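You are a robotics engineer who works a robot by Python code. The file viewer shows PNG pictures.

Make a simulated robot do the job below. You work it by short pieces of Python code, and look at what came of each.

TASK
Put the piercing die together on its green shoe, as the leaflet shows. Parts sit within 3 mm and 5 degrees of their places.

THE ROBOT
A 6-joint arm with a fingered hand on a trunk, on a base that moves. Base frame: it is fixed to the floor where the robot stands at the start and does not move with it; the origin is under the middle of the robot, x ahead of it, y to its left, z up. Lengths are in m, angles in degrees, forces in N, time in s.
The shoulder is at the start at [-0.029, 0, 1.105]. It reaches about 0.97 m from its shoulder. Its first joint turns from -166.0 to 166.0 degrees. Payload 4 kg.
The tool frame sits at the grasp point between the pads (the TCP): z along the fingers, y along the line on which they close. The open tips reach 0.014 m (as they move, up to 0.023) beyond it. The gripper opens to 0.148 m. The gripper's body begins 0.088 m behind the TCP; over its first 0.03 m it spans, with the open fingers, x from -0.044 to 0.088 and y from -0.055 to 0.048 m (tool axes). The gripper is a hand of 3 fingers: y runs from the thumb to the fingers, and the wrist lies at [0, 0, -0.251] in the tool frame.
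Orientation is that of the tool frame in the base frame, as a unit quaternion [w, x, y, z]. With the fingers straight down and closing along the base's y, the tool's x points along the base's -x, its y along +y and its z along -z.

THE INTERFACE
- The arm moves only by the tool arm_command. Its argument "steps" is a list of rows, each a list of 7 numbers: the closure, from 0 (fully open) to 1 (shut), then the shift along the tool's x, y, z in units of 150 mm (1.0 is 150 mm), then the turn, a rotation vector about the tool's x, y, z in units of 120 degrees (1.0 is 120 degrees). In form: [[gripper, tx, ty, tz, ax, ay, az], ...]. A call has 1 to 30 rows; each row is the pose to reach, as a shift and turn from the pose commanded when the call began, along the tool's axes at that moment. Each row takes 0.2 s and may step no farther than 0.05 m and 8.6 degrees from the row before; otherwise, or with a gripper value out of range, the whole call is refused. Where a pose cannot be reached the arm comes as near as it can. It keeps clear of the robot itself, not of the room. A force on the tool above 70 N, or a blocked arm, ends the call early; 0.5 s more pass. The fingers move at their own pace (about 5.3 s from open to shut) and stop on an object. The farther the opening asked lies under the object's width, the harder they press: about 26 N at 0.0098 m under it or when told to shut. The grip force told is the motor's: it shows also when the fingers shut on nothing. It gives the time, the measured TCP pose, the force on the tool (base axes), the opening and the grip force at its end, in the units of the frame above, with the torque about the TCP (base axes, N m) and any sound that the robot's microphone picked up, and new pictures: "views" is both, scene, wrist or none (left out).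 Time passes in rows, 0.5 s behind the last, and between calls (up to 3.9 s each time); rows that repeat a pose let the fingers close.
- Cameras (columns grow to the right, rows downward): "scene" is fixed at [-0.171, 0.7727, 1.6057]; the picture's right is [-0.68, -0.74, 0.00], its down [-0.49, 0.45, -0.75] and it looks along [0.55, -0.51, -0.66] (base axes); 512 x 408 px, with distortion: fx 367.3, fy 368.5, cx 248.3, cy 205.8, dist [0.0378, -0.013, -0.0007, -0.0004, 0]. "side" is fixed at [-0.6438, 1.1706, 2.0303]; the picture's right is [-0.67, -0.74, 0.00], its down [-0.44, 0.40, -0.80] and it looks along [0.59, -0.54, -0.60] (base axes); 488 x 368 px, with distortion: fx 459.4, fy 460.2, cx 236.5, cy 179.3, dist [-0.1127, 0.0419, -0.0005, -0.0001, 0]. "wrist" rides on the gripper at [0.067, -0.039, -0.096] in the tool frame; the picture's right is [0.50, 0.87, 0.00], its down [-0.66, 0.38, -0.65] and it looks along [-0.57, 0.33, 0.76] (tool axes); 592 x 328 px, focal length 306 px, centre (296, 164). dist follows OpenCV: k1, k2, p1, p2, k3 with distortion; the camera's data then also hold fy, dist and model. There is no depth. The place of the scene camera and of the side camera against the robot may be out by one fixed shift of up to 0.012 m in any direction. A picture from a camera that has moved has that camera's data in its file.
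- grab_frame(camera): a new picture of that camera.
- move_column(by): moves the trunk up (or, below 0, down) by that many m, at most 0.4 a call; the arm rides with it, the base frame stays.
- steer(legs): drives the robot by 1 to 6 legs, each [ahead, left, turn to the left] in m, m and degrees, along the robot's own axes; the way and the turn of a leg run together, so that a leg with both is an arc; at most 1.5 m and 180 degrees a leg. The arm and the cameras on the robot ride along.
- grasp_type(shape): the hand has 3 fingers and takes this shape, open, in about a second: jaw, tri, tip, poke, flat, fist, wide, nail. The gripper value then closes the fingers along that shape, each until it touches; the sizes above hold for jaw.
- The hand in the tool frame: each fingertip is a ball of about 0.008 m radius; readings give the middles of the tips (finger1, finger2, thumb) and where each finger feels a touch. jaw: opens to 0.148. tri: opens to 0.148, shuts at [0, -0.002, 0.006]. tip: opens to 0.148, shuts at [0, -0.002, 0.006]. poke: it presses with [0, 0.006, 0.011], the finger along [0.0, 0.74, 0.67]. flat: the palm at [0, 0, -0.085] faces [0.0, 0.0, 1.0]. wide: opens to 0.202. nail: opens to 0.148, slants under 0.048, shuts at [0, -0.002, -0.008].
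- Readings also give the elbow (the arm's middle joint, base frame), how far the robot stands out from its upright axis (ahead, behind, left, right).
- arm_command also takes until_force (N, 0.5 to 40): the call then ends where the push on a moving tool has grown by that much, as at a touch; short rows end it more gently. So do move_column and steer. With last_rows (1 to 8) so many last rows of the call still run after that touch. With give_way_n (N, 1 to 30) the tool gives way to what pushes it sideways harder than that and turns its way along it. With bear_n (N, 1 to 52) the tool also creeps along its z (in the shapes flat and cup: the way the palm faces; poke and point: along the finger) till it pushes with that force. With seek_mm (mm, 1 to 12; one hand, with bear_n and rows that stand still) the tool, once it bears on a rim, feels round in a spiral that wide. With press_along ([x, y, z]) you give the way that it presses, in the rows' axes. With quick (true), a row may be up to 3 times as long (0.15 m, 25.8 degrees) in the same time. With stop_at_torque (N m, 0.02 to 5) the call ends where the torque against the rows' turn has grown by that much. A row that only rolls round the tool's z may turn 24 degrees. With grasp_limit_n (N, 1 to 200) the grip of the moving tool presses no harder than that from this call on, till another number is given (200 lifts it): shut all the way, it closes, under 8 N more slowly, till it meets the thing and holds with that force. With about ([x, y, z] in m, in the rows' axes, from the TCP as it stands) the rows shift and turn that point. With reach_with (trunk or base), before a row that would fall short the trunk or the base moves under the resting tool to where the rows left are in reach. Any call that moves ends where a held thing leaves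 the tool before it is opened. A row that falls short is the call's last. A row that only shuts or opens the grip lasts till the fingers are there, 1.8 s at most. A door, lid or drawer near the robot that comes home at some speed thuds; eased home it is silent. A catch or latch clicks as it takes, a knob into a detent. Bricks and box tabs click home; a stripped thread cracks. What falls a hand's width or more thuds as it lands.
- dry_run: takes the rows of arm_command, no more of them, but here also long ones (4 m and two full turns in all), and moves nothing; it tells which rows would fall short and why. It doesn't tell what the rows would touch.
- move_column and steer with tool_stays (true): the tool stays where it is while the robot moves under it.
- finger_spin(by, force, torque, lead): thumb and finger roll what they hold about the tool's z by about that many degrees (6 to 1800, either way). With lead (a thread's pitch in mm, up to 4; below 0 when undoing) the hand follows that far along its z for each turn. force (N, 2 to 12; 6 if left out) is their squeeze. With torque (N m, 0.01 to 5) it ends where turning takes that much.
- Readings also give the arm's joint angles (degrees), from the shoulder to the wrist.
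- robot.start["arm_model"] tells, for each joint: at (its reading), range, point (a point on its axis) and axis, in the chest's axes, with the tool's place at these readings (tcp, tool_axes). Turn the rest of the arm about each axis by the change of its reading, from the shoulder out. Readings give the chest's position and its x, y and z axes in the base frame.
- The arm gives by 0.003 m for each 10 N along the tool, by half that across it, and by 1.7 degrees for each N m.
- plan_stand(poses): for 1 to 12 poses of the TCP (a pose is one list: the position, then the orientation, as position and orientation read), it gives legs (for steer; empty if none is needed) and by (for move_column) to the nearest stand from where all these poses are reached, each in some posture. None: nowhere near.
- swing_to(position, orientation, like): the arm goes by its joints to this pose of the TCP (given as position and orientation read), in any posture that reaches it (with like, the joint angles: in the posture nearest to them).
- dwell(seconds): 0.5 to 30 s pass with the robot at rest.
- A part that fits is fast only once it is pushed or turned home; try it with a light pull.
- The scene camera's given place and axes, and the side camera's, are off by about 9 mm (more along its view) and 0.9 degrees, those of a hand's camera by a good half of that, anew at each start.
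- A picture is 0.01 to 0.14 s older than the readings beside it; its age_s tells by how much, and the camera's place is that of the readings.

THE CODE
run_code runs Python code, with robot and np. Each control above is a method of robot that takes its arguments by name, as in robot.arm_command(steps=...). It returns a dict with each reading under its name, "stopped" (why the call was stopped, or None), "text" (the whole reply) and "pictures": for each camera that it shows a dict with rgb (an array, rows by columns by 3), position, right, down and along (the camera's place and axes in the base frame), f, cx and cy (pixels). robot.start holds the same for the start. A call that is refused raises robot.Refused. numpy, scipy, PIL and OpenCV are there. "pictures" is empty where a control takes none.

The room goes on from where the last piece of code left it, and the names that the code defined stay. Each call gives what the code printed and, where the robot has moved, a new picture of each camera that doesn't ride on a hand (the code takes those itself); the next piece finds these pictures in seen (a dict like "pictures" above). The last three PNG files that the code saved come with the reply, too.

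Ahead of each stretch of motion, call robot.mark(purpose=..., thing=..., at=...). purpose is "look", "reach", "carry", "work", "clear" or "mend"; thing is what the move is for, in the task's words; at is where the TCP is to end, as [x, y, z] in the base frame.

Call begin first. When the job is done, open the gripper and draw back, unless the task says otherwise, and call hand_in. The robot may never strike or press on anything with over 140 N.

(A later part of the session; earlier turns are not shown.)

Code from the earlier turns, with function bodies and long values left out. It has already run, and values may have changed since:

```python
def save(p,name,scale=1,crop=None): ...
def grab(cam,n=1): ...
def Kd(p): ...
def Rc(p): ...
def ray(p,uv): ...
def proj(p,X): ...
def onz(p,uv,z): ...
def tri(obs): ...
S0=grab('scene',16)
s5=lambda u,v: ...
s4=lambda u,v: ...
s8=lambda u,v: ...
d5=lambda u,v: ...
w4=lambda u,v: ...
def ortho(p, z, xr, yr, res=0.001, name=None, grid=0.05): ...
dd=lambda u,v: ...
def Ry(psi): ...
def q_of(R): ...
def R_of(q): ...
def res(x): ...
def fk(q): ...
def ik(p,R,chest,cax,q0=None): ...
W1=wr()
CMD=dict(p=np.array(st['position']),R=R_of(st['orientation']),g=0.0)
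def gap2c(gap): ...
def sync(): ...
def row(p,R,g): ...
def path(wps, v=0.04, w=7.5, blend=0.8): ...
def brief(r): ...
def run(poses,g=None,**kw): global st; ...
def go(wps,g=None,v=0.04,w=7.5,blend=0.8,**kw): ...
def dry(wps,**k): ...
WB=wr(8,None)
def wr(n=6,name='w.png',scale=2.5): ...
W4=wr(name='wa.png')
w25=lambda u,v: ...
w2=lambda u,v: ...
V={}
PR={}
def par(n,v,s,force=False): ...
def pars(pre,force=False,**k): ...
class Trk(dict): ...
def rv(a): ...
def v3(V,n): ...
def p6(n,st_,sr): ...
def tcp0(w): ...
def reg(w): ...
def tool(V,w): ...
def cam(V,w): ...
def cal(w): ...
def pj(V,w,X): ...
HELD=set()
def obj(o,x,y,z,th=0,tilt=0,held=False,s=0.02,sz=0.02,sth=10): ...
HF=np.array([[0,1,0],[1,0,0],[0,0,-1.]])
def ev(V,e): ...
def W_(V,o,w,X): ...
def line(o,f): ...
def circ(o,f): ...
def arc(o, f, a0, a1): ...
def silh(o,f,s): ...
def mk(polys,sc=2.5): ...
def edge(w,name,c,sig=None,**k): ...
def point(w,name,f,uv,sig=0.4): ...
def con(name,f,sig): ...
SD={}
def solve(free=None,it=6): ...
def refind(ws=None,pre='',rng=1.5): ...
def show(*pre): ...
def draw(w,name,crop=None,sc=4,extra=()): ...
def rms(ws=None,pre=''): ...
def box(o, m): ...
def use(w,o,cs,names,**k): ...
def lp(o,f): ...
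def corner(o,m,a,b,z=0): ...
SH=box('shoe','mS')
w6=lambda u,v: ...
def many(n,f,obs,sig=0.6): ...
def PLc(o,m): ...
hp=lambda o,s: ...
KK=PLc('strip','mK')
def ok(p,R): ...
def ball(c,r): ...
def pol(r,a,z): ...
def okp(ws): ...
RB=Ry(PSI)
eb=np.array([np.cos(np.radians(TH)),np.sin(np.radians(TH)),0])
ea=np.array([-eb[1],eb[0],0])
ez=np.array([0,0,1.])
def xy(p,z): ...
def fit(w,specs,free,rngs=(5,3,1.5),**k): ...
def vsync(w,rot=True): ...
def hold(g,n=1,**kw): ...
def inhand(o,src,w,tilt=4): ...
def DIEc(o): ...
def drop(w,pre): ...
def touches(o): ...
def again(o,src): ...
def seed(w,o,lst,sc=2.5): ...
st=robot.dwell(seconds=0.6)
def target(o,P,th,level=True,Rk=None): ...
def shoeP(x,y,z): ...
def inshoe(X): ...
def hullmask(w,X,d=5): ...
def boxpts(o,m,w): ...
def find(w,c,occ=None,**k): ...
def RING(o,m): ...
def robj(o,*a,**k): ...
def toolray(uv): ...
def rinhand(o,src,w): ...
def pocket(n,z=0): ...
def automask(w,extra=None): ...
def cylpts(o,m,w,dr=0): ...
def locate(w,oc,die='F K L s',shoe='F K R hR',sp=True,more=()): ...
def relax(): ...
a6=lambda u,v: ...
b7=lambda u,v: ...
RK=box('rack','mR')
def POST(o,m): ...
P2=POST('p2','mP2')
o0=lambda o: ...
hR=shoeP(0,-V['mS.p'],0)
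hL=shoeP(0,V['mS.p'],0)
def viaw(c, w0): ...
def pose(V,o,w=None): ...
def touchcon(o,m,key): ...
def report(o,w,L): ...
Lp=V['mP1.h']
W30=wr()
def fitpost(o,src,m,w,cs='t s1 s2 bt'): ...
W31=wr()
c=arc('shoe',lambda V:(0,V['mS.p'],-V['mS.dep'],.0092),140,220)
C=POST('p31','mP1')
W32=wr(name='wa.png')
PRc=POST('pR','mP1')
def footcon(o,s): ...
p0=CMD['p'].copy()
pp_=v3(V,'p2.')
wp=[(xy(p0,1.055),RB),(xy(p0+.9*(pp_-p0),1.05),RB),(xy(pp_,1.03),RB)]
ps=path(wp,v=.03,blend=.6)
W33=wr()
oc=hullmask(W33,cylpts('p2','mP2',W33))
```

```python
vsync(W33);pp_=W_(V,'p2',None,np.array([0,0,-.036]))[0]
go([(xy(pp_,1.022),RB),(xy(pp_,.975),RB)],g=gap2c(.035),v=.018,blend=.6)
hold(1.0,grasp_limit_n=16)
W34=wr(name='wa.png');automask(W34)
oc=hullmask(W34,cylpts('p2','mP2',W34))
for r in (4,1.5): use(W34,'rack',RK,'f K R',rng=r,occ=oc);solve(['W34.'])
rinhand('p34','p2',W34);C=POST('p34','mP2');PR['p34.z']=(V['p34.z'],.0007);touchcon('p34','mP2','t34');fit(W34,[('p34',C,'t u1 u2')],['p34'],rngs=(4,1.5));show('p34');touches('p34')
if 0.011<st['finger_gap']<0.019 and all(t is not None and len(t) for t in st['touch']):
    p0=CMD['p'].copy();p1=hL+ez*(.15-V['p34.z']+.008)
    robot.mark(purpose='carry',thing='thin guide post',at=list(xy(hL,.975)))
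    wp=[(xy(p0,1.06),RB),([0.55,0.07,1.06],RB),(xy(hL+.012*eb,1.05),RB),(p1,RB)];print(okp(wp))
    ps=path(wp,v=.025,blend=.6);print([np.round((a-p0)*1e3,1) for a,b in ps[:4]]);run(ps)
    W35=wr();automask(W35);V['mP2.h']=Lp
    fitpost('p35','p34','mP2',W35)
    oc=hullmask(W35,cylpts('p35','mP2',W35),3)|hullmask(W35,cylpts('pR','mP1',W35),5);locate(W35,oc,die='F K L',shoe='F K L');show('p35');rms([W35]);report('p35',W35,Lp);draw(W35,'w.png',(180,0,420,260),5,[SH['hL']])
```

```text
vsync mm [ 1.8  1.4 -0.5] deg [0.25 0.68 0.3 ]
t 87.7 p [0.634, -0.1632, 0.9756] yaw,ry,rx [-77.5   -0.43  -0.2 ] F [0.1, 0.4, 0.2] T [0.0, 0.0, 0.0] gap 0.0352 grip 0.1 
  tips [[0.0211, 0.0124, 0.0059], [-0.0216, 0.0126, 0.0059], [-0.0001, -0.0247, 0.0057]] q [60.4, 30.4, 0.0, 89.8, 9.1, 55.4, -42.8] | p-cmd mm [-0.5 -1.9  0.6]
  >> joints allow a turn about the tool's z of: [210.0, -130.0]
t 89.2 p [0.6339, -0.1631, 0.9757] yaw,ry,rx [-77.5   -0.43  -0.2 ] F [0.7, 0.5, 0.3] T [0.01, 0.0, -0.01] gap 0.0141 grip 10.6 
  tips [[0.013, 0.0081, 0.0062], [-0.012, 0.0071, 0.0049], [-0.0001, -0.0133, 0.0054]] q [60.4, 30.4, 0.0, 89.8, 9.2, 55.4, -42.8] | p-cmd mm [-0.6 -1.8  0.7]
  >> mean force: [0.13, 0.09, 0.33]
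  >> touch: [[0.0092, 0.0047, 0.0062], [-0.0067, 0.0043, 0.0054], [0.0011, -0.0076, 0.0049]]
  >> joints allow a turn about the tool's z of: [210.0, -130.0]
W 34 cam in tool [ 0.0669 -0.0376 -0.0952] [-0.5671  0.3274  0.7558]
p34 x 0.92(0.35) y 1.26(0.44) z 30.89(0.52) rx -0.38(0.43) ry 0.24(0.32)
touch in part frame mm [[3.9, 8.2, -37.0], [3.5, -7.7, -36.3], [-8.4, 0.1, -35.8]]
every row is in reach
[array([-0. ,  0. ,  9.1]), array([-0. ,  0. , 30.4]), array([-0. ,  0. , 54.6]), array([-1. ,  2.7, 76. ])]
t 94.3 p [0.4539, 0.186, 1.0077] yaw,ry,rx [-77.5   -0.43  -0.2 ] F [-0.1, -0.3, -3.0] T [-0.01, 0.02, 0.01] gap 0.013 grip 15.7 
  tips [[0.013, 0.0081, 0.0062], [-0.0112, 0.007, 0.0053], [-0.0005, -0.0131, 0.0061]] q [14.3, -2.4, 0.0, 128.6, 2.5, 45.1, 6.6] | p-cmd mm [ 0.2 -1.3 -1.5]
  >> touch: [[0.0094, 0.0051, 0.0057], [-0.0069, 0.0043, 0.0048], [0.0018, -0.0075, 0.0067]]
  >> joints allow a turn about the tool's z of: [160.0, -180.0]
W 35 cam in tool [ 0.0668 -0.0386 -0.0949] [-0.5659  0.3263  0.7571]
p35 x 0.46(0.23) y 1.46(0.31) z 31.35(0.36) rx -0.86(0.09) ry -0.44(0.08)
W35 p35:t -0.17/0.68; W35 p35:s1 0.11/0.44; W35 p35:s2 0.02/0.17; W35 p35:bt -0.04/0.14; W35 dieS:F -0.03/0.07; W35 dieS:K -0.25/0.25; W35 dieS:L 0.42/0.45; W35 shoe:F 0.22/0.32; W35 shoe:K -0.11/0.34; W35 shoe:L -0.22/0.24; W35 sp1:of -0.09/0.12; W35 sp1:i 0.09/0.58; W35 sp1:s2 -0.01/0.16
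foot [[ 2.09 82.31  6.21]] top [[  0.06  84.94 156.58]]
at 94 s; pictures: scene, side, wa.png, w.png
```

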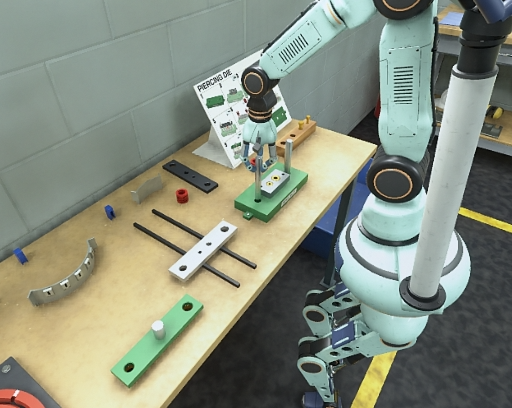

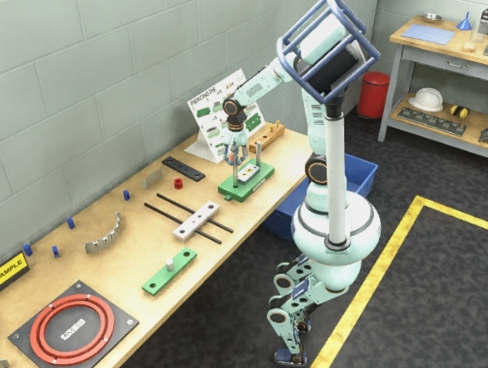

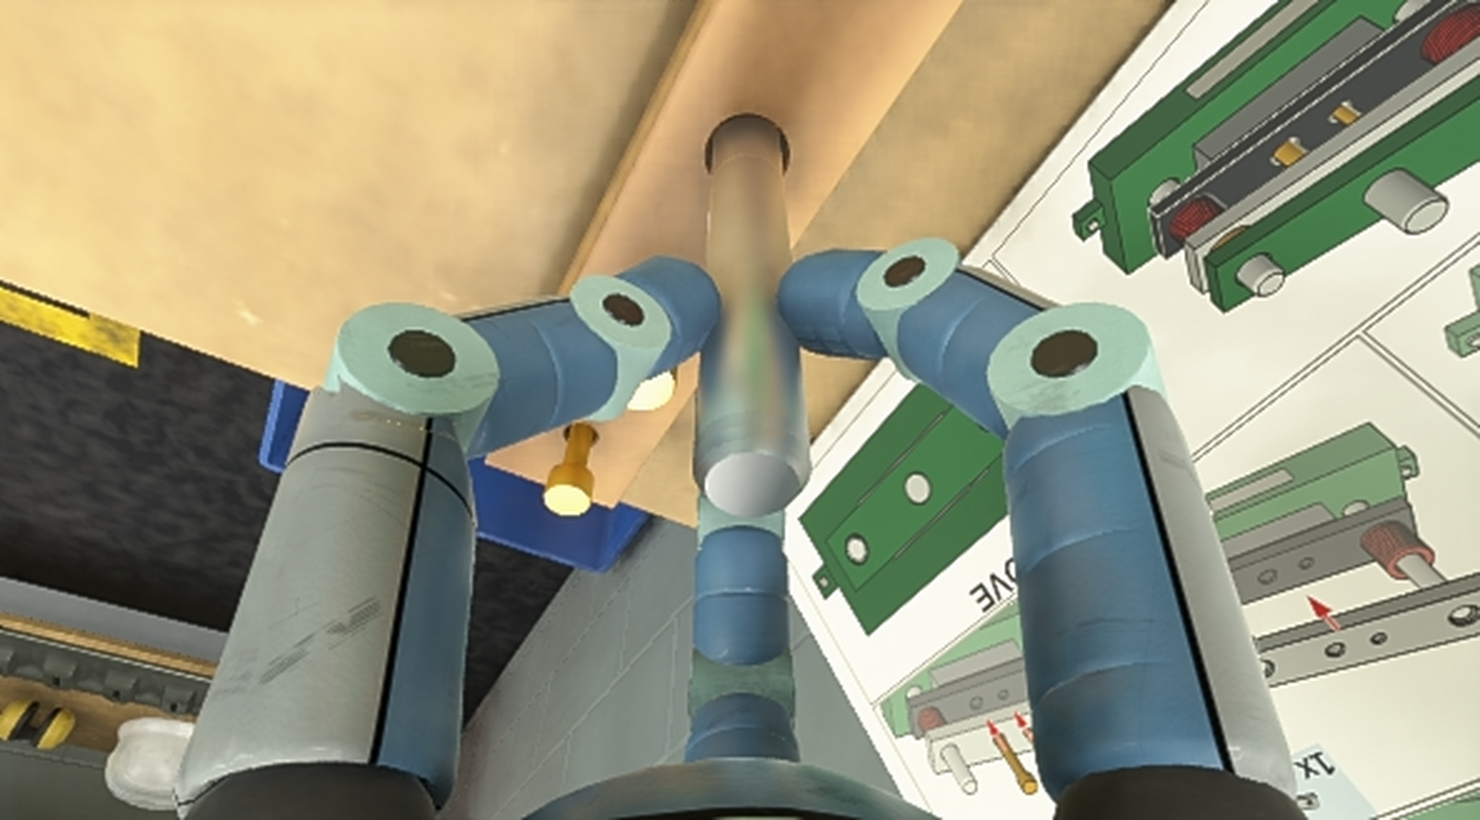

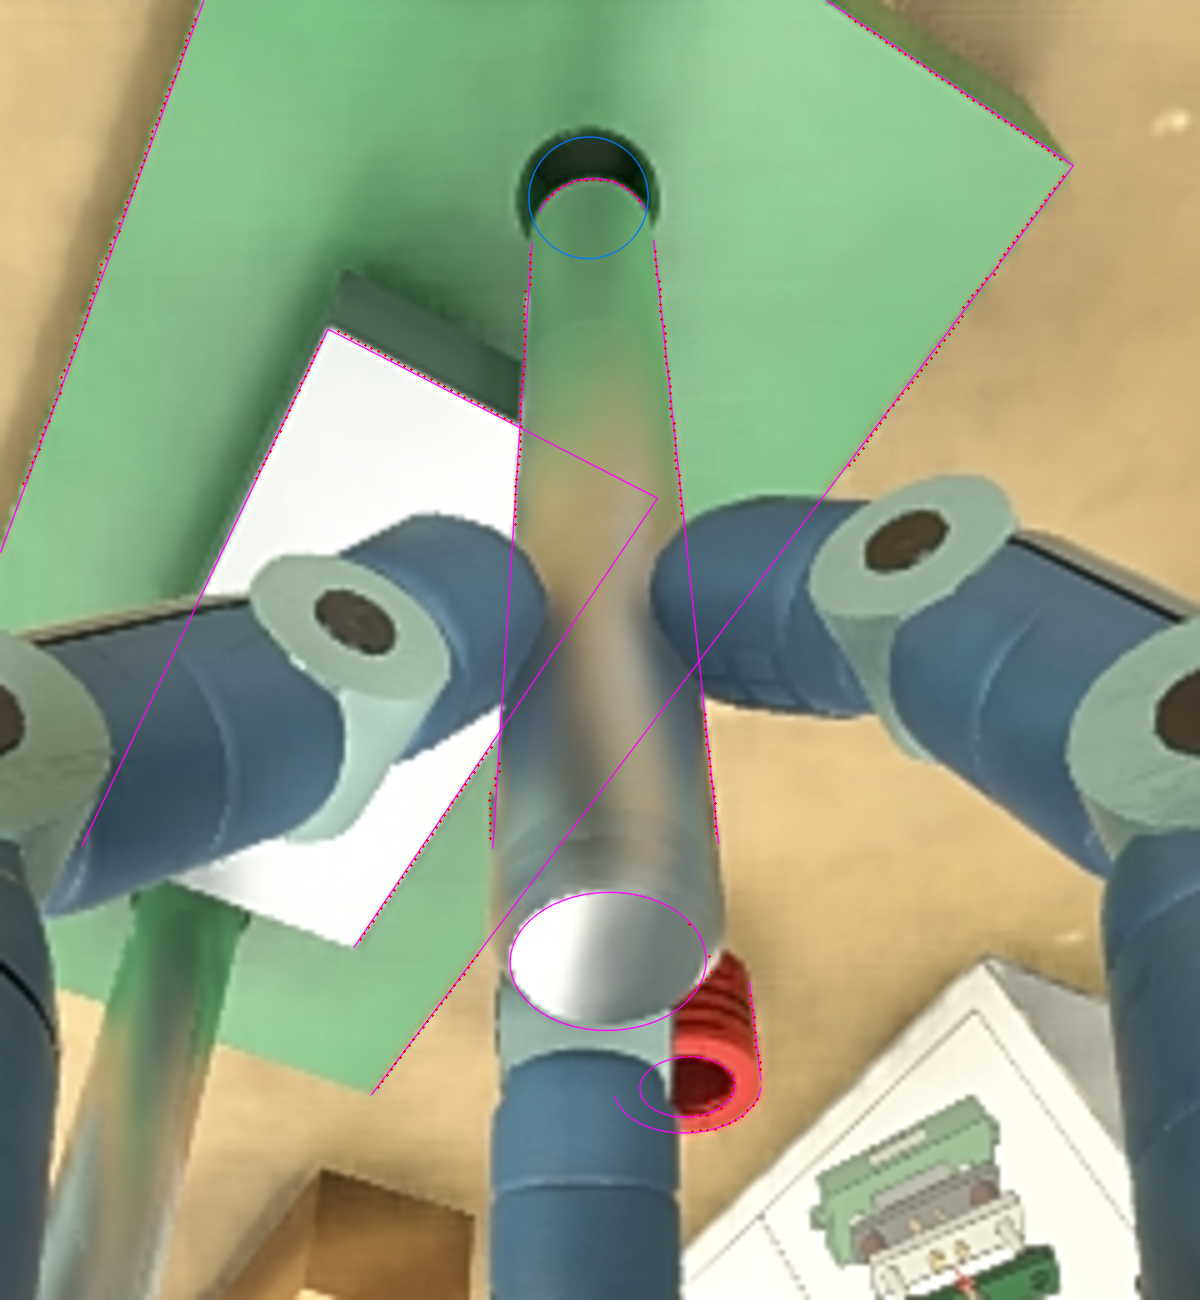

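```python
vsync(W35,False);foot=W_(V,'p35',W35,np.array([0,0,-Lp]))[0];gp=W_(V,'p35',W35,np.array([0,0,-.037]))[0]
p0=CMD['p'].copy();a=p0+xy(hL-foot,0);b=p0+xy(hL-gp,0)
go([(a-.003*ez,None),(a-.012*ez,None),(b-.026*ez,None),(b-.040*ez,None)],v=.004,blend=.3,until_force=10)
W36=wr();automask(W36)
def unmask(w,o,m): w['mask']=w['mask']&(1-hullmask(w,circ(o,lambda V:(0,0,0,V[m+'.r']))(V,w,np.linspace(0,1,24)),5))
unmask(W36,'p35','mP2');fitpost('p36','p35','mP2',W36,'t u1 u2')
oc=hullmask(W36,cylpts('p36','mP2',W36),3)|hullmask(W36,cylpts('pR','mP1',W36),5);locate(W36,oc,die='F K L',shoe='F K L');show('p36');report('p36',W36,Lp)
```

```text
vsync mm [ 0.1 -1.5 -1.9] deg [-0.06 -0.36 -0.15]
t 97.2 p [0.453, 0.1868, 0.9746] yaw,ry,rx [-77.5   -0.43  -0.2 ] F [-0.9, -0.2, -0.2] T [-0.01, -0.01, -0.02] gap 0.0138 grip 16.1 
  tips [[0.013, 0.0076, 0.0054], [-0.0112, 0.007, 0.0053], [-0.0003, -0.013, 0.0043]] q [14.0, 1.2, 0.0, 130.8, 2.7, 39.3, 6.5] | p-cmd mm [-0.1  0.6  7.3]
  >> touch: [[0.0095, 0.0046, 0.005], [-0.0066, 0.0051, 0.0049], [0.0008, -0.0084, 0.0044]]
  >> joints allow a turn about the tool's z of: [160.0, -180.0]
  >> stopped in row 12: the force on the tool changed by as much as was asked; the commanded pose now lies on the row's line, as far along as the tool got
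  stopped: stopped in row 12: the force on the tool changed by as much as was asked; the commanded pose now lies on the row's line, as far along as the tool got
W 36 cam in tool [ 0.0669 -0.0374 -0.0953] [-0.5657  0.3264  0.7573]
p36 x 1.29(0.16) y 0.49(0.26) z 31.13(0.29) rx 0.75(0.30) ry 0.86(0.19)
foot [[ -0.68  86.27 -26.14]] top [[  0.59  84.81 124.26]]
at 97 s; pictures: scene, side, w.png
```

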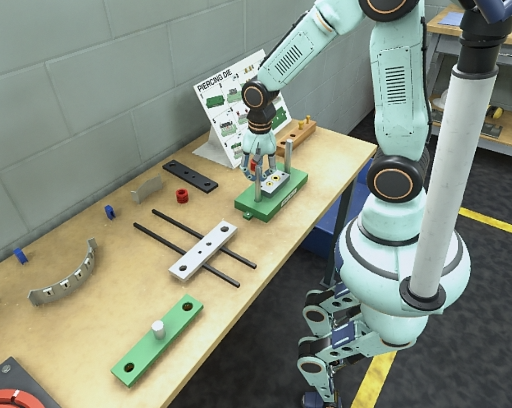

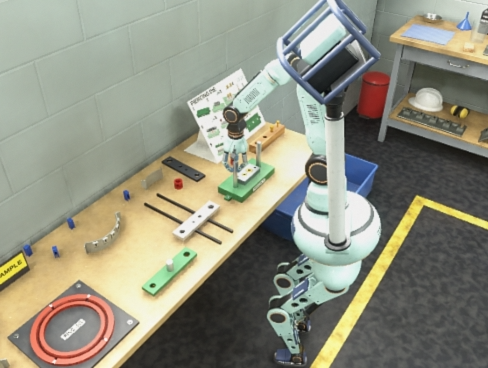

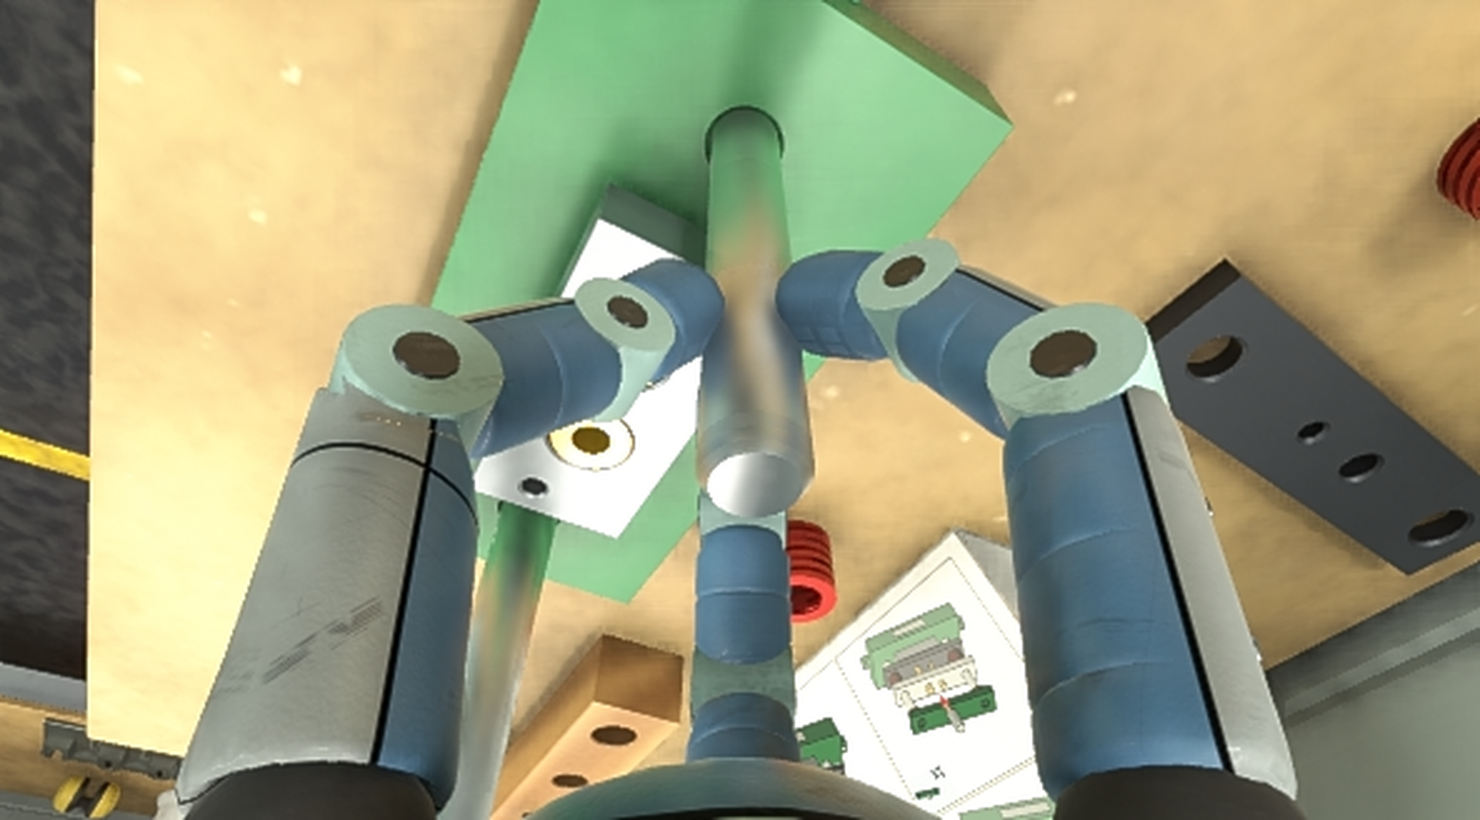

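```python
vsync(W36,False);robot.mark(purpose='clear',thing='thin guide post',at=list(xy(CMD['p'],1.04)))
hold(gap2c(.04))
W37=wr(name=None);automask(W37)
robj('pL',*(hL+.124*ez),tilt=2,s=.004,sz=.003);PLc_=POST('pL','mP2');unmask(W37,'pL','mP2')
locate(W37,hullmask(W37,cylpts('pR','mP1',W37),5)|hullmask(W37,cylpts('pL','mP2',W37),5),die='K F L',shoe='F K L')
footcon('pL',1);fit(W37,[('pL',PLc_,'t u1 u2')],['pL'],rngs=(6,3,1.5));report('pL',None,.124)
for r in (3,1.5): use(W37,'strip',KK,'F K l R',rng=r);use(W1,'strip',KK,'l f',rng=r);solve(['strip.','mK.'])
show('strip','mK')
vsync(W37,False);CMD['R']=RB;p0=CMD['p'].copy()
def grasp_pose(o,off): p,R=pose(V,o);return p+R@np.array([off,0,0]),Ry(V[o+'.th']-90)
gk,RK_=grasp_pose('strip',.021)
robot.mark(purpose='reach',thing='black stripper plate',at=list(xy(gk,.867)))
wp=[(xy(p0,1.055),RB),(xy(p0+.4*(gk-p0),1.045),Ry(-45)),(xy(p0+.95*(gk-p0),.95),Ry(2)),(xy(gk,.9),RK_)];print(okp(wp))
ps=path(wp,v=.03,w=7.5,blend=.6);run(ps,[CMD['g']]*3+[gap2c(.104)]*(len(ps)-3))
W38=wr();automask(W38)
```

```text
vsync mm [ 0.3 -0.3  0.6] deg [ 0.09  0.02 -0.02]
t 98.5 p [0.4529, 0.1867, 0.9742] yaw,ry,rx [-77.5   -0.43  -0.2 ] F [0.0, -0.2, 0.5] T [0.0, -0.01, -0.02] gap 0.0403 grip 0.0 
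  tips [[0.0246, 0.0139, 0.0055], [-0.024, 0.0146, 0.0064], [0.0002, -0.0285, 0.0058]] q [14.0, 1.3, 0.0, 130.8, 2.7, 39.2, 6.5] | p-cmd mm [-0.4  0.2 -1. ]
  >> mean force: [0.01, 0.24, 0.02]
  >> joints allow a turn about the tool's z of: [160.0, -180.0]
W 37 cam in tool [ 0.0669 -0.0374 -0.0952] [-0.5657  0.3264  0.7573]
foot [[ 0.06 84.99  0.17]] top [[  0.38  83.9  124.16]]
strip x 724.54(0.21) y 250.33(0.12) z 862.64(0.17) th 98.04(0.08)
mK w 51.88(0.22) l 220.31(0.37) h 11.07(0.27) hR 10.71(0.18) hL 8.80(0.22) b 6.50(0.00) s 4.50(0.00)
vsync mm [-0.1 -0.1 -0.3] deg [ 0.14  0.04 -0.07]
every row is in reach
t 102.2 p [0.7215, 0.2704, 0.9007] yaw,ry,rx [ 7.8  -0.35 -0.09] F [0.5, 1.0, 0.5] T [0.02, -0.02, -0.01] gap 0.1018 grip 0.2 
  tips [[0.051, 0.0307, 0.0056], [-0.0516, 0.0303, 0.0051], [-0.0004, -0.06, 0.0059]] q [15.5, 43.9, 0.0, 70.2, 2.5, 57.2, -79.6] | p-cmd mm [-0.1 -0.7  0.7]
  >> joints allow a turn about the tool's z of: [250.0, -90.0]
W 38 cam in tool [ 0.0658 -0.0399 -0.0954] [-0.5677  0.3277  0.7551]
at 102 s; pictures: scene, side, w.png
```

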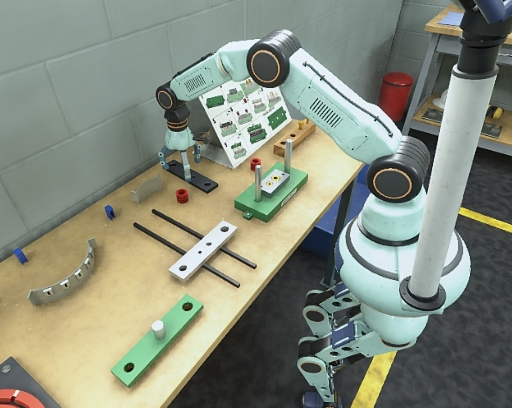

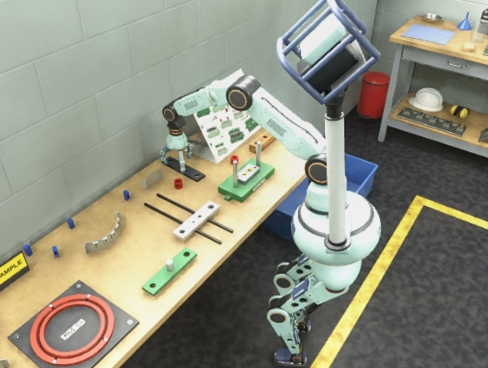

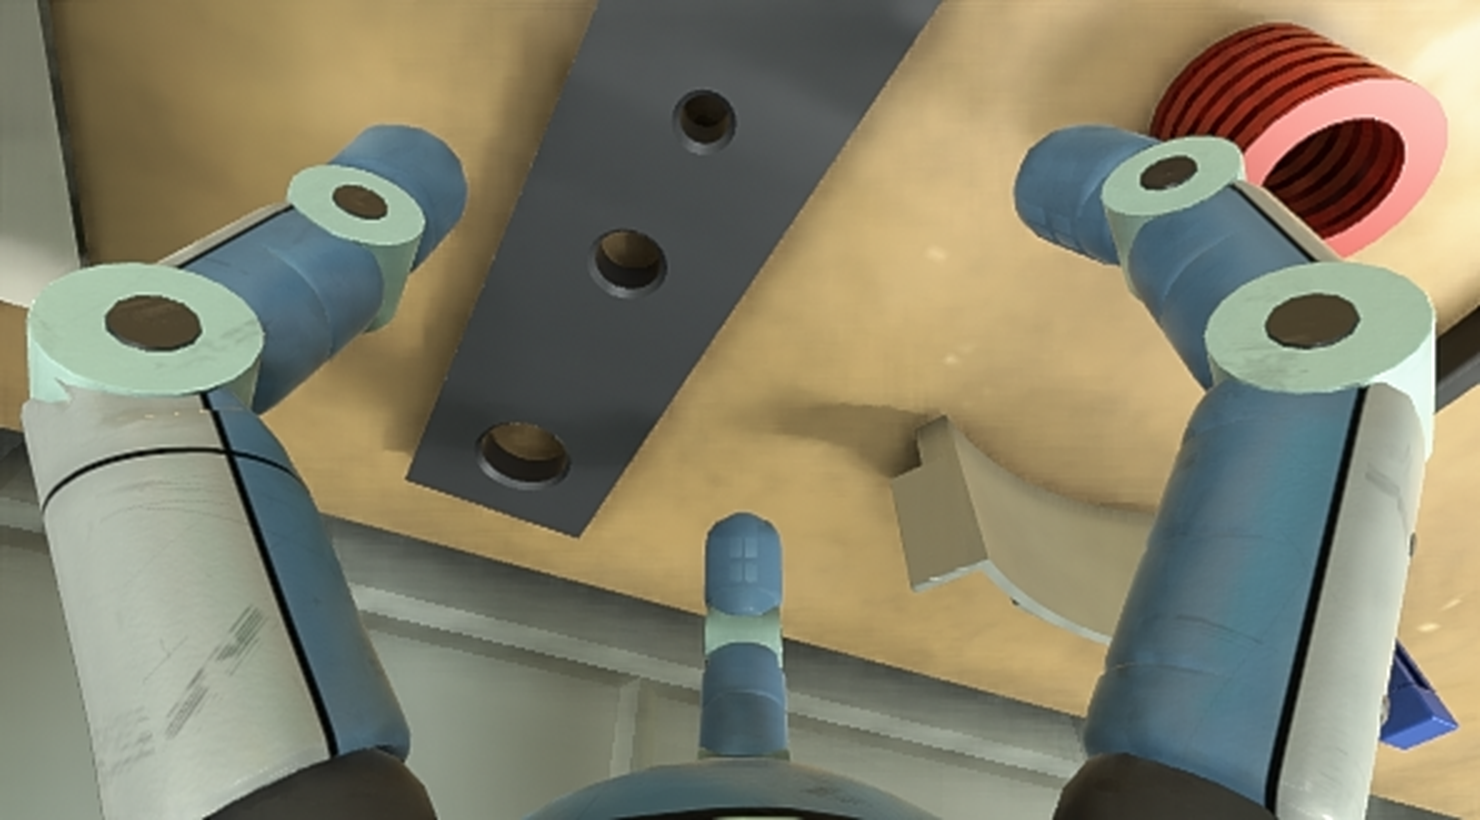

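```python
def PLc(o,m):
    d=box(o,m)
    for n,f in dict(hR=lambda V:-V['mS.p'],hL=lambda V:V['mS.p'],b=lambda V:V['mD.by'],s=lambda V:V['mD.sy']).items():
        d[n]=circ(o,lambda V,f=f,n=n:(0,f(V),-.001,V[m+'.'+n]))
        d[n+'b']=arc(o,lambda V,f=f,n=n:(0,f(V),-V[m+'.hb'],V[m+'.'+n]),135,225)
    return d
par('mK.hb',.009,.002);par('mP.hb',.013,.002);KK=PLc('strip','mK')
robj('sp2',*v3(V,'spring2.'));SP2=RING('sp2','mSp');con('sp2z',lambda V:V['sp2.z']-V['sp1.z'],.0002)
use(S0,'sp2',SP2,'of s1 s2 bt',rng=1.5);use(W37,'sp2',SP2,'bt',rng=6)
for w in (W1,WB,S0): drop(w,'strip:h')
V['mK.hR']=.0113;V['mK.hL']=.0093
fit(W38,[('strip',KK,'F K R')],['strip'],rngs=(5,2))
fit(W38,[('strip',KK,'F K R b s bb hRb'),('sp2',SP2,'of i s1 s2 bt')],['strip','sp2','mK'],rngs=(4,2,1.5),thr=3)
show('strip','mK','sp2','W38');rms([W38]);draw(W38,'wa.png',(150,0,592,230),3.4)
vsync(W38,False);gk,RK_=grasp_pose('strip',.021);gk=gk+.0011*pose(V,'strip')[1][:,1];ZT=V['shoe.z']-.030
go([(xy(gk,.885),RK_),(xy(gk,ZT+.020),RK_),],v=.012,blend=.5)
go([(xy(gk,ZT+.012),RK_)],v=.002,blend=.2,until_force=2)
W39=wr();automask(W39)
```

```text
strip x 724.70(0.16) y 250.44(0.09) z 862.55(0.13) th 98.00(0.06)
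mK w 51.75(0.09) l 220.19(0.33) h 11.20(0.27) hR 11.14(0.24) hL 9.30(0.22) b 7.33(0.08) s 5.18(0.06) hb 9.73(0.21)
sp2 x 641.00(0.18) y 336.38(0.13) z 882.61(0.15)
W38 tx 0.45(0.17) rx -0.01(0.07) ty 0.94(0.11) ry -0.02(0.05) tz 0.01(0.18) rz 0.00(0.05)
W38 strip:F -0.02/0.22; W38 strip:K -0.01/0.12; W38 strip:R -0.00/0.10; W38 strip:b -0.07/0.47; W38 strip:s 0.02/0.53; W38 strip:bb 0.01/0.34; W38 strip:hRb 0.00/0.08; W38 sp2:of -0.13/0.17; W38 sp2:i -0.10/0.20; W38 sp2:s2 -0.02/0.53; W38 sp2:bt -0.09/0.16
vsync mm [ 0.9 -0.3  0.6] deg [-0.07 -0.41 -0.24]
t 103.4 p [0.7189, 0.2695, 0.8722] yaw,ry,rx [ 7.68 -0.46 -0.08] F [-0.5, -0.4, 0.1] T [0.02, -0.01, 0.0] gap 0.1018 grip 0.0 
  tips [[0.051, 0.0307, 0.0056], [-0.0516, 0.0303, 0.0051], [-0.0004, -0.06, 0.0059]] q [15.3, 45.8, 0.0, 71.5, 2.6, 54.0, -79.4] | p-cmd mm [-1.8 -1.6  0.2]
  >> joints allow a turn about the tool's z of: [250.0, -90.0]
t 105.3 p [0.7194, 0.2703, 0.8651] yaw,ry,rx [ 7.68 -0.35 -0.09] F [0.2, -0.4, 0.8] T [0.05, 0.02, 0.0] gap 0.1037 grip 0.1 
  tips [[0.0525, 0.0295, 0.0056], [-0.0516, 0.0303, 0.0051], [-0.0004, -0.06, 0.0059]] q [15.3, 46.5, 0.0, 71.5, 2.6, 53.4, -79.5] | p-cmd mm [-1.3 -0.8  1.1]
  >> touch: [[0.0566, 0.0282, 0.0146], -, -]
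  >> joints allow a turn about the tool's z of: [250.0, -90.0]
  >> stopped in row 5: the force on the tool changed by as much as was asked; the commanded pose now lies on the row's line, as far along as the tool got
  stopped: stopped in row 5: the force on the tool changed by as much as was asked; the commanded pose now lies on the row's line, as far along as the tool got
W 39 cam in tool [ 0.0659 -0.04   -0.095 ] [-0.5663  0.3286  0.7558]
at 105 s; pictures: scene, side, wa.png, w.png
```

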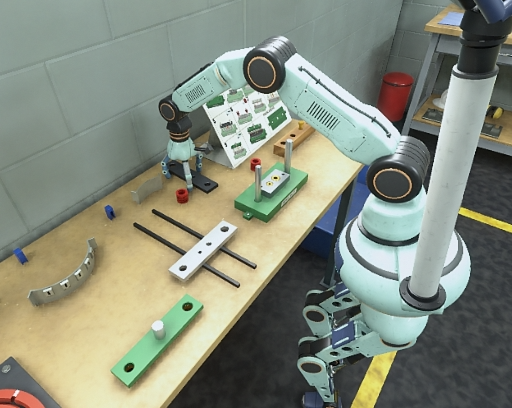

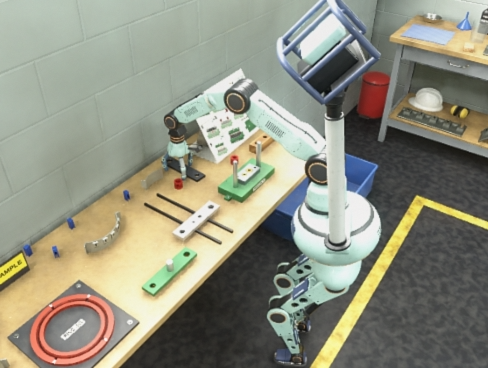

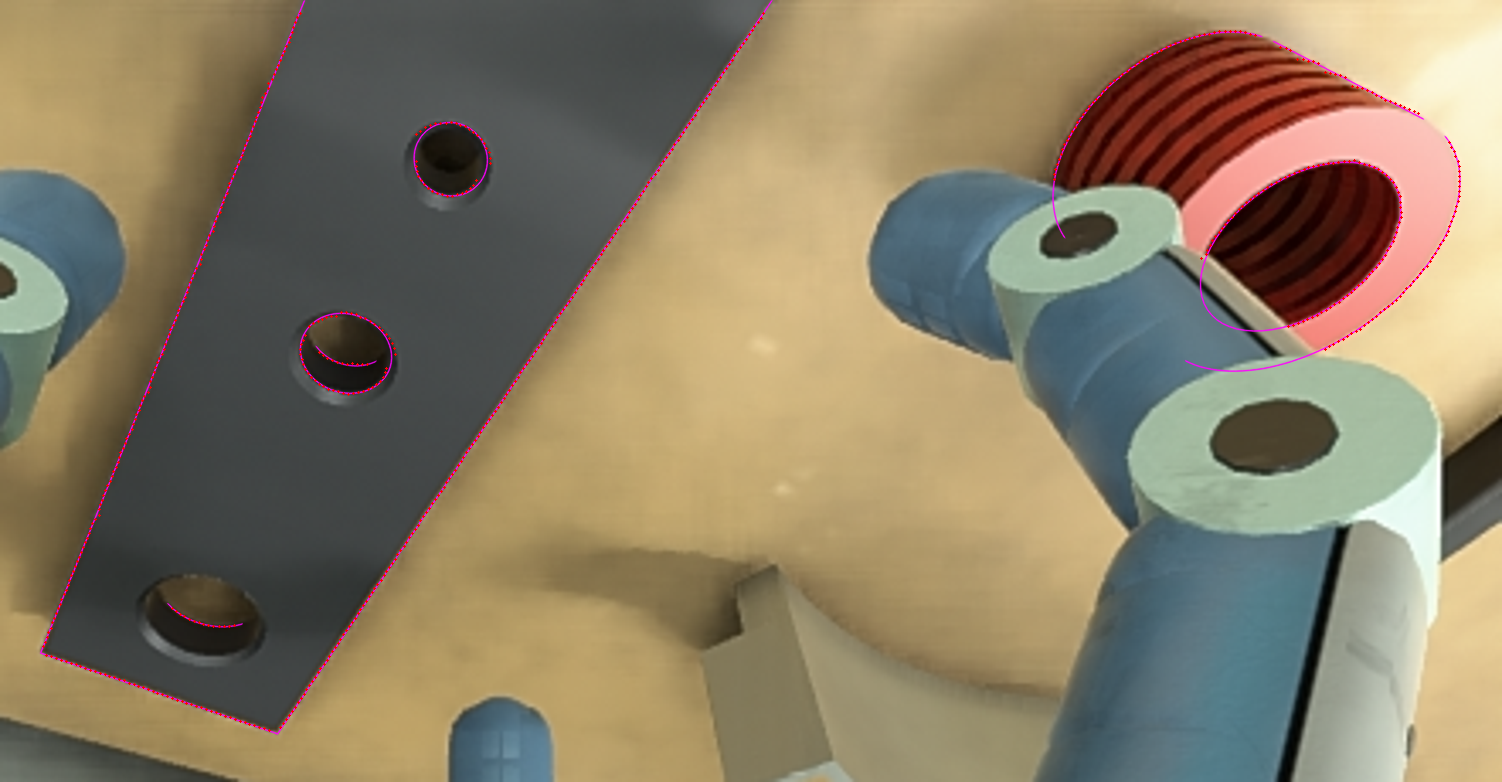

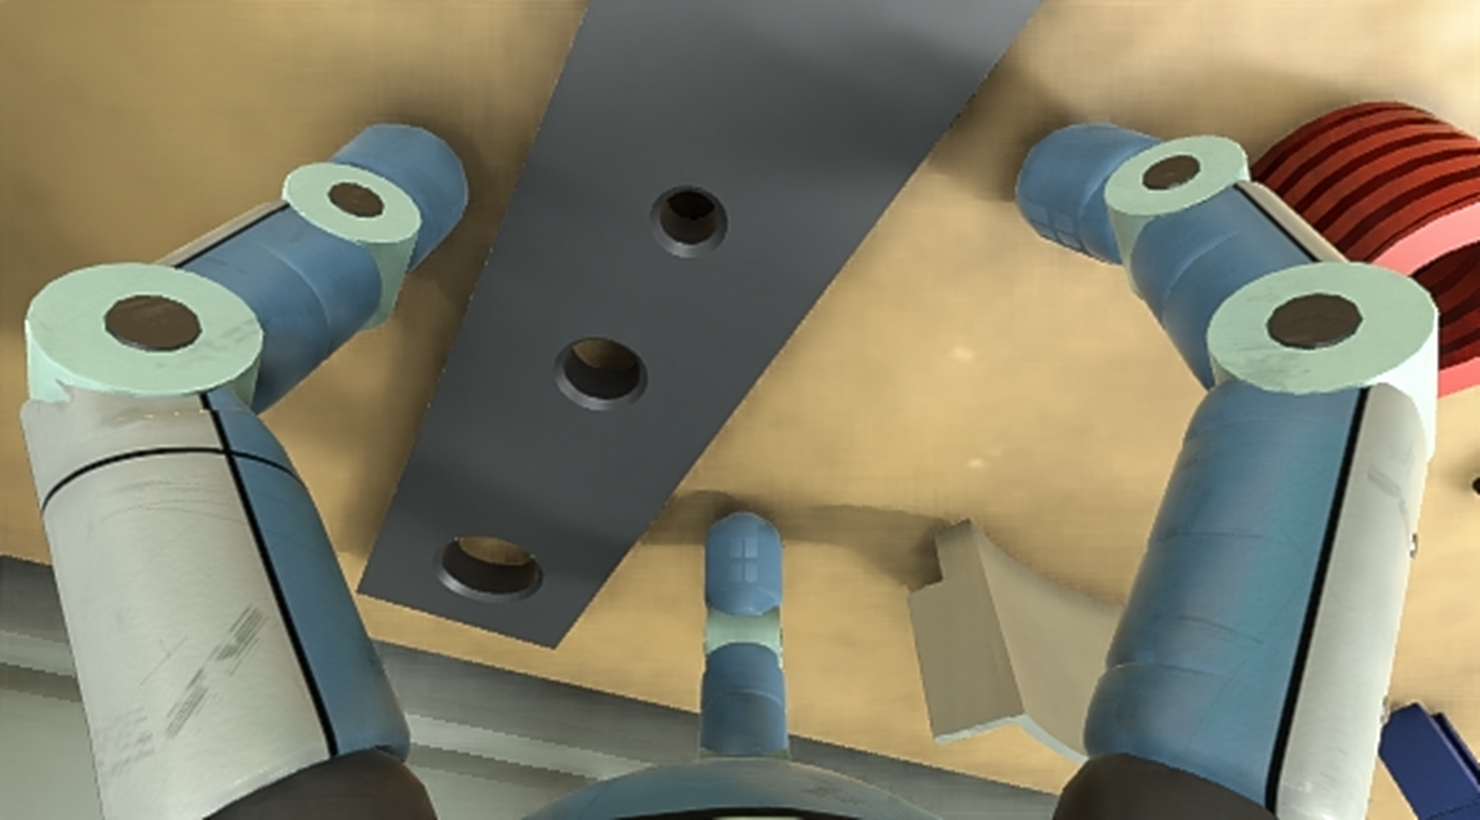

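```python
fit(W39,[('strip',KK,'F K R b s bb hRb'),('sp2',SP2,'bt')],[],rngs=(4,2),thr=3);a,R=tool(V,W39);print(a,(W39['tips']@R.T+a)[:,2]-.0086,V['strip.z'],HF.T@R.T@(v3(V,'strip.')-a))
vsync(W39)
run([(xy(gk,a[2]-.0002),RK_)])
hold(1.0,grasp_limit_n=8)
W40=wr();automask(W40)
def fitplate(o,src,m,w,cs,rngs=(8,5,3,1.5),**k):
    if src in HELD: again(o,src)
    else: inhand(o,src,w)
    C=PLc(o,m);fit(w,[(o,C,cs)],[o],rngs=rngs,thr=3,**k);show(o);touches(o);rms([w],o);return C
fitplate('k40','strip','mK',W40,'F K R b s bb hRb');
```

```text
[0.72   0.2702 0.8651] [0.8505 0.8517 0.8507] 0.8625497363299305 [-0.0203 -0.0019 -0.0026]
vsync mm [ 0.6 -0.1 -0. ] deg [ 0.07 -0.03  0.06]
t 105.8 p [0.7211, 0.2709, 0.8649] yaw,ry,rx [ 8.26 -0.15 -0.45] F [-0.6, 0.6, 1.1] T [0.02, -0.03, -0.01] gap 0.1044 grip 0.0 
  tips [[0.0525, 0.0295, 0.0056], [-0.0516, 0.0303, 0.0051], [-0.0004, -0.06, 0.0059]] q [15.2, 46.9, 0.0, 70.6, 2.3, 54.3, -79.7] | p-cmd mm [ 0.4 -0.2  0. ]
  >> touch: [-, [-0.052, 0.0327, 0.0145], -]
  >> joints allow a turn about the tool's z of: [250.0, -90.0]
t 110.7 p [0.7187, 0.2703, 0.8651] yaw,ry,rx [ 8.26 -0.04 -0.57] F [-3.0, 0.9, 1.3] T [-0.06, -0.01, -0.01] gap 0.054 grip 7.8 
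  tips [[0.0059, 0.0078, 0.0048], [-0.0128, 0.0094, 0.0027], [0.0004, -0.0551, 0.0048]] q [15.1, 46.9, 0.0, 70.7, 2.2, 54.3, -79.5] | p-cmd mm [-2.  -0.8  0.2]
  >> mean force: [-0.88, 1.06, 1.24]
  >> touch: [[0.0064, 0.003, 0.0053], [-0.0125, 0.0027, 0.0031], [-0.0004, -0.0494, 0.0051]]
  >> joints allow a turn about the tool's z of: [250.0, -90.0]
W 40 cam in tool [ 0.0647 -0.0393 -0.0948] [-0.5671  0.3266  0.7562]
k40 x -23.38(0.04) y -3.12(0.11) z -2.50(0.16) th 0.03(0.05) rx -0.02(0.06) ry -0.65(0.33)
touch in part frame mm [[26.3, 9.5, -3.1], [26.1, -9.4, -0.9], [-26.1, 2.7, -2.3]]
W40 k40:F -0.01/0.28; W40 k40:K -0.01/0.18; W40 k40:R -0.13/0.19; W40 k40:b 0.12/0.61; W40 k40:s 0.14/0.60; W40 k40:bb -0.12/0.32; W40 k40:hRb 0.25/0.30
at 111 s; pictures: scene, side, w.png
```

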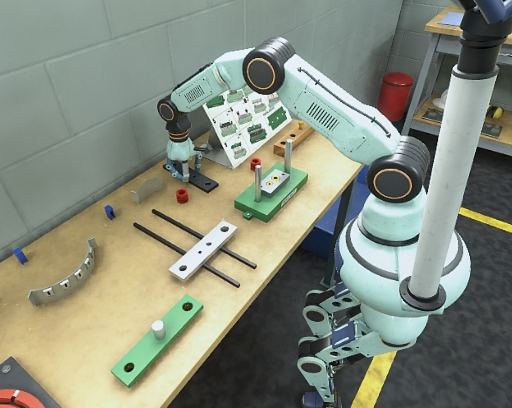

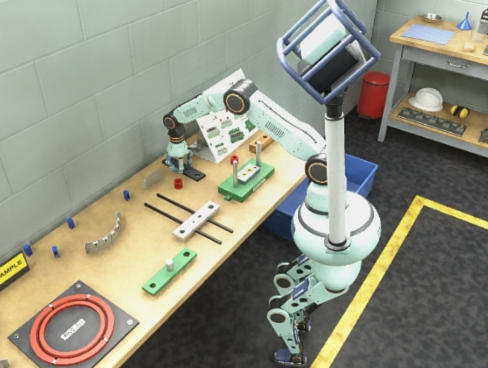

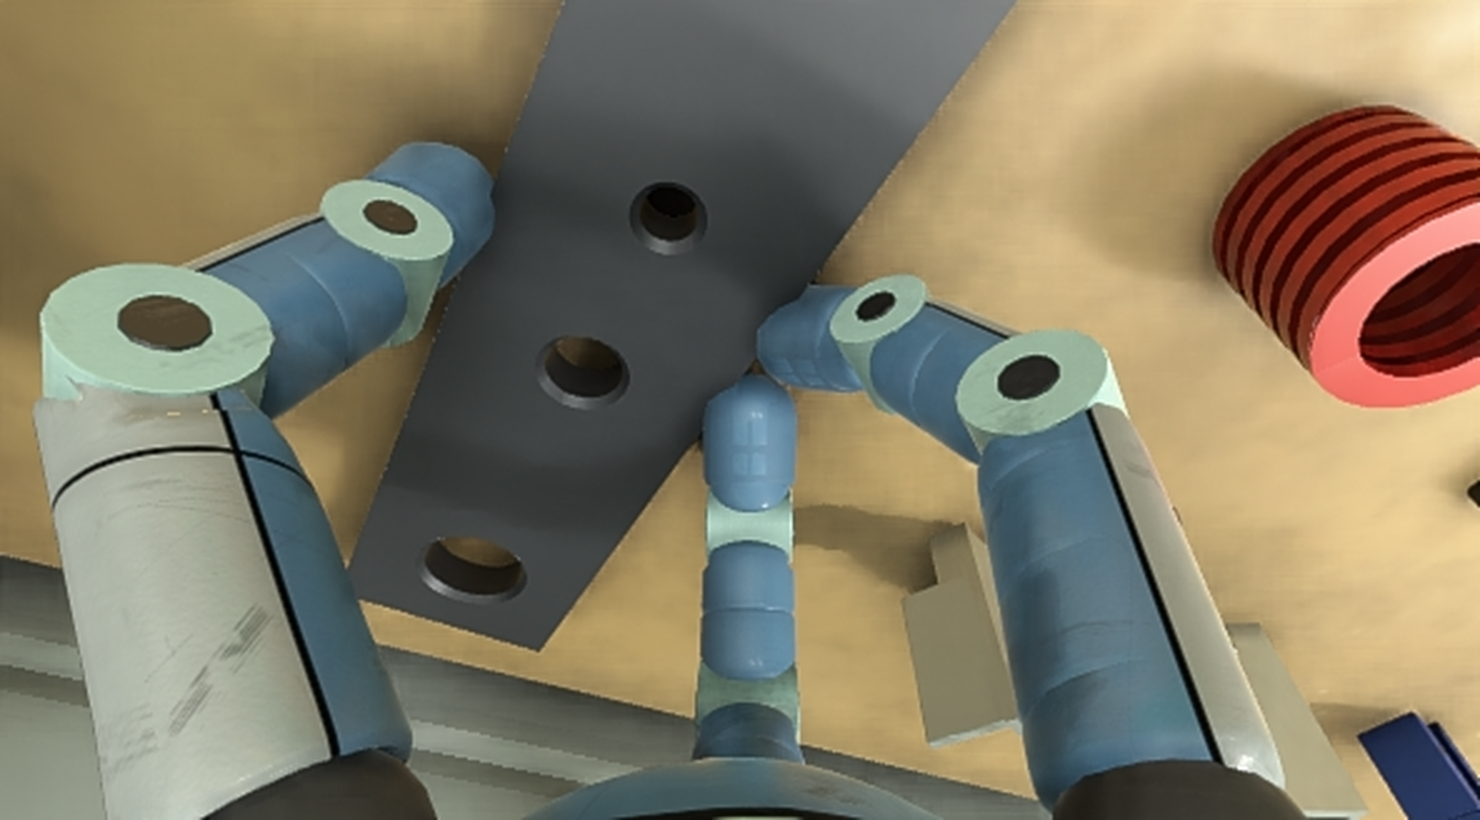

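```python
p0=CMD['p'].copy()
run([(p0-ez*d,RK_) for d in (.003,.006,.008)])
W41=wr(name='wa.png');automask(W41);fitplate('k41','k40','mK',W41,'F K R b s bb hRb');
```

```text
t 111.8 p [0.7197, 0.2708, 0.863] yaw,ry,rx [ 8.15 -0.17 -0.79] F [-5.6, 3.2, 13.9] T [-0.18, 0.05, 0.02] gap 0.0537 grip 8.2 
  tips [[0.0038, 0.0076, 0.0035], [-0.0114, 0.0095, 0.0026], [-0.0005, -0.0553, 0.0054]] q [15.1, 47.2, 0.0, 70.5, 1.9, 54.1, -79.3] | p-cmd mm [-1.  -0.3  6.1]
  >> touch: [[0.0051, 0.0032, 0.0079], [-0.0112, 0.0028, 0.0039], [-0.0007, -0.0488, 0.0059]]
  >> joints allow a turn about the tool's z of: [250.0, -90.0]
W 41 cam in tool [ 0.0676 -0.04   -0.0954] [-0.5667  0.3298  0.7552]
k41 x -23.85(0.04) y -3.18(0.11) z -0.99(0.15) th -0.02(0.04) rx 0.18(0.06) ry -0.89(0.33)
touch in part frame mm [[26.9, 8.3, -7.4], [26.6, -8.0, -3.3], [-25.0, 2.5, -4.5]]
W41 k41:F -0.12/0.27; W41 k41:K -0.01/0.19; W41 k41:R -0.13/0.17; W41 k41:b 0.12/0.61; W41 k41:s 0.14/0.56; W41 k41:bb 0.13/0.37; W41 k41:hRb 0.19/0.24
at 112 s; pictures: scene, side, wa.png
```

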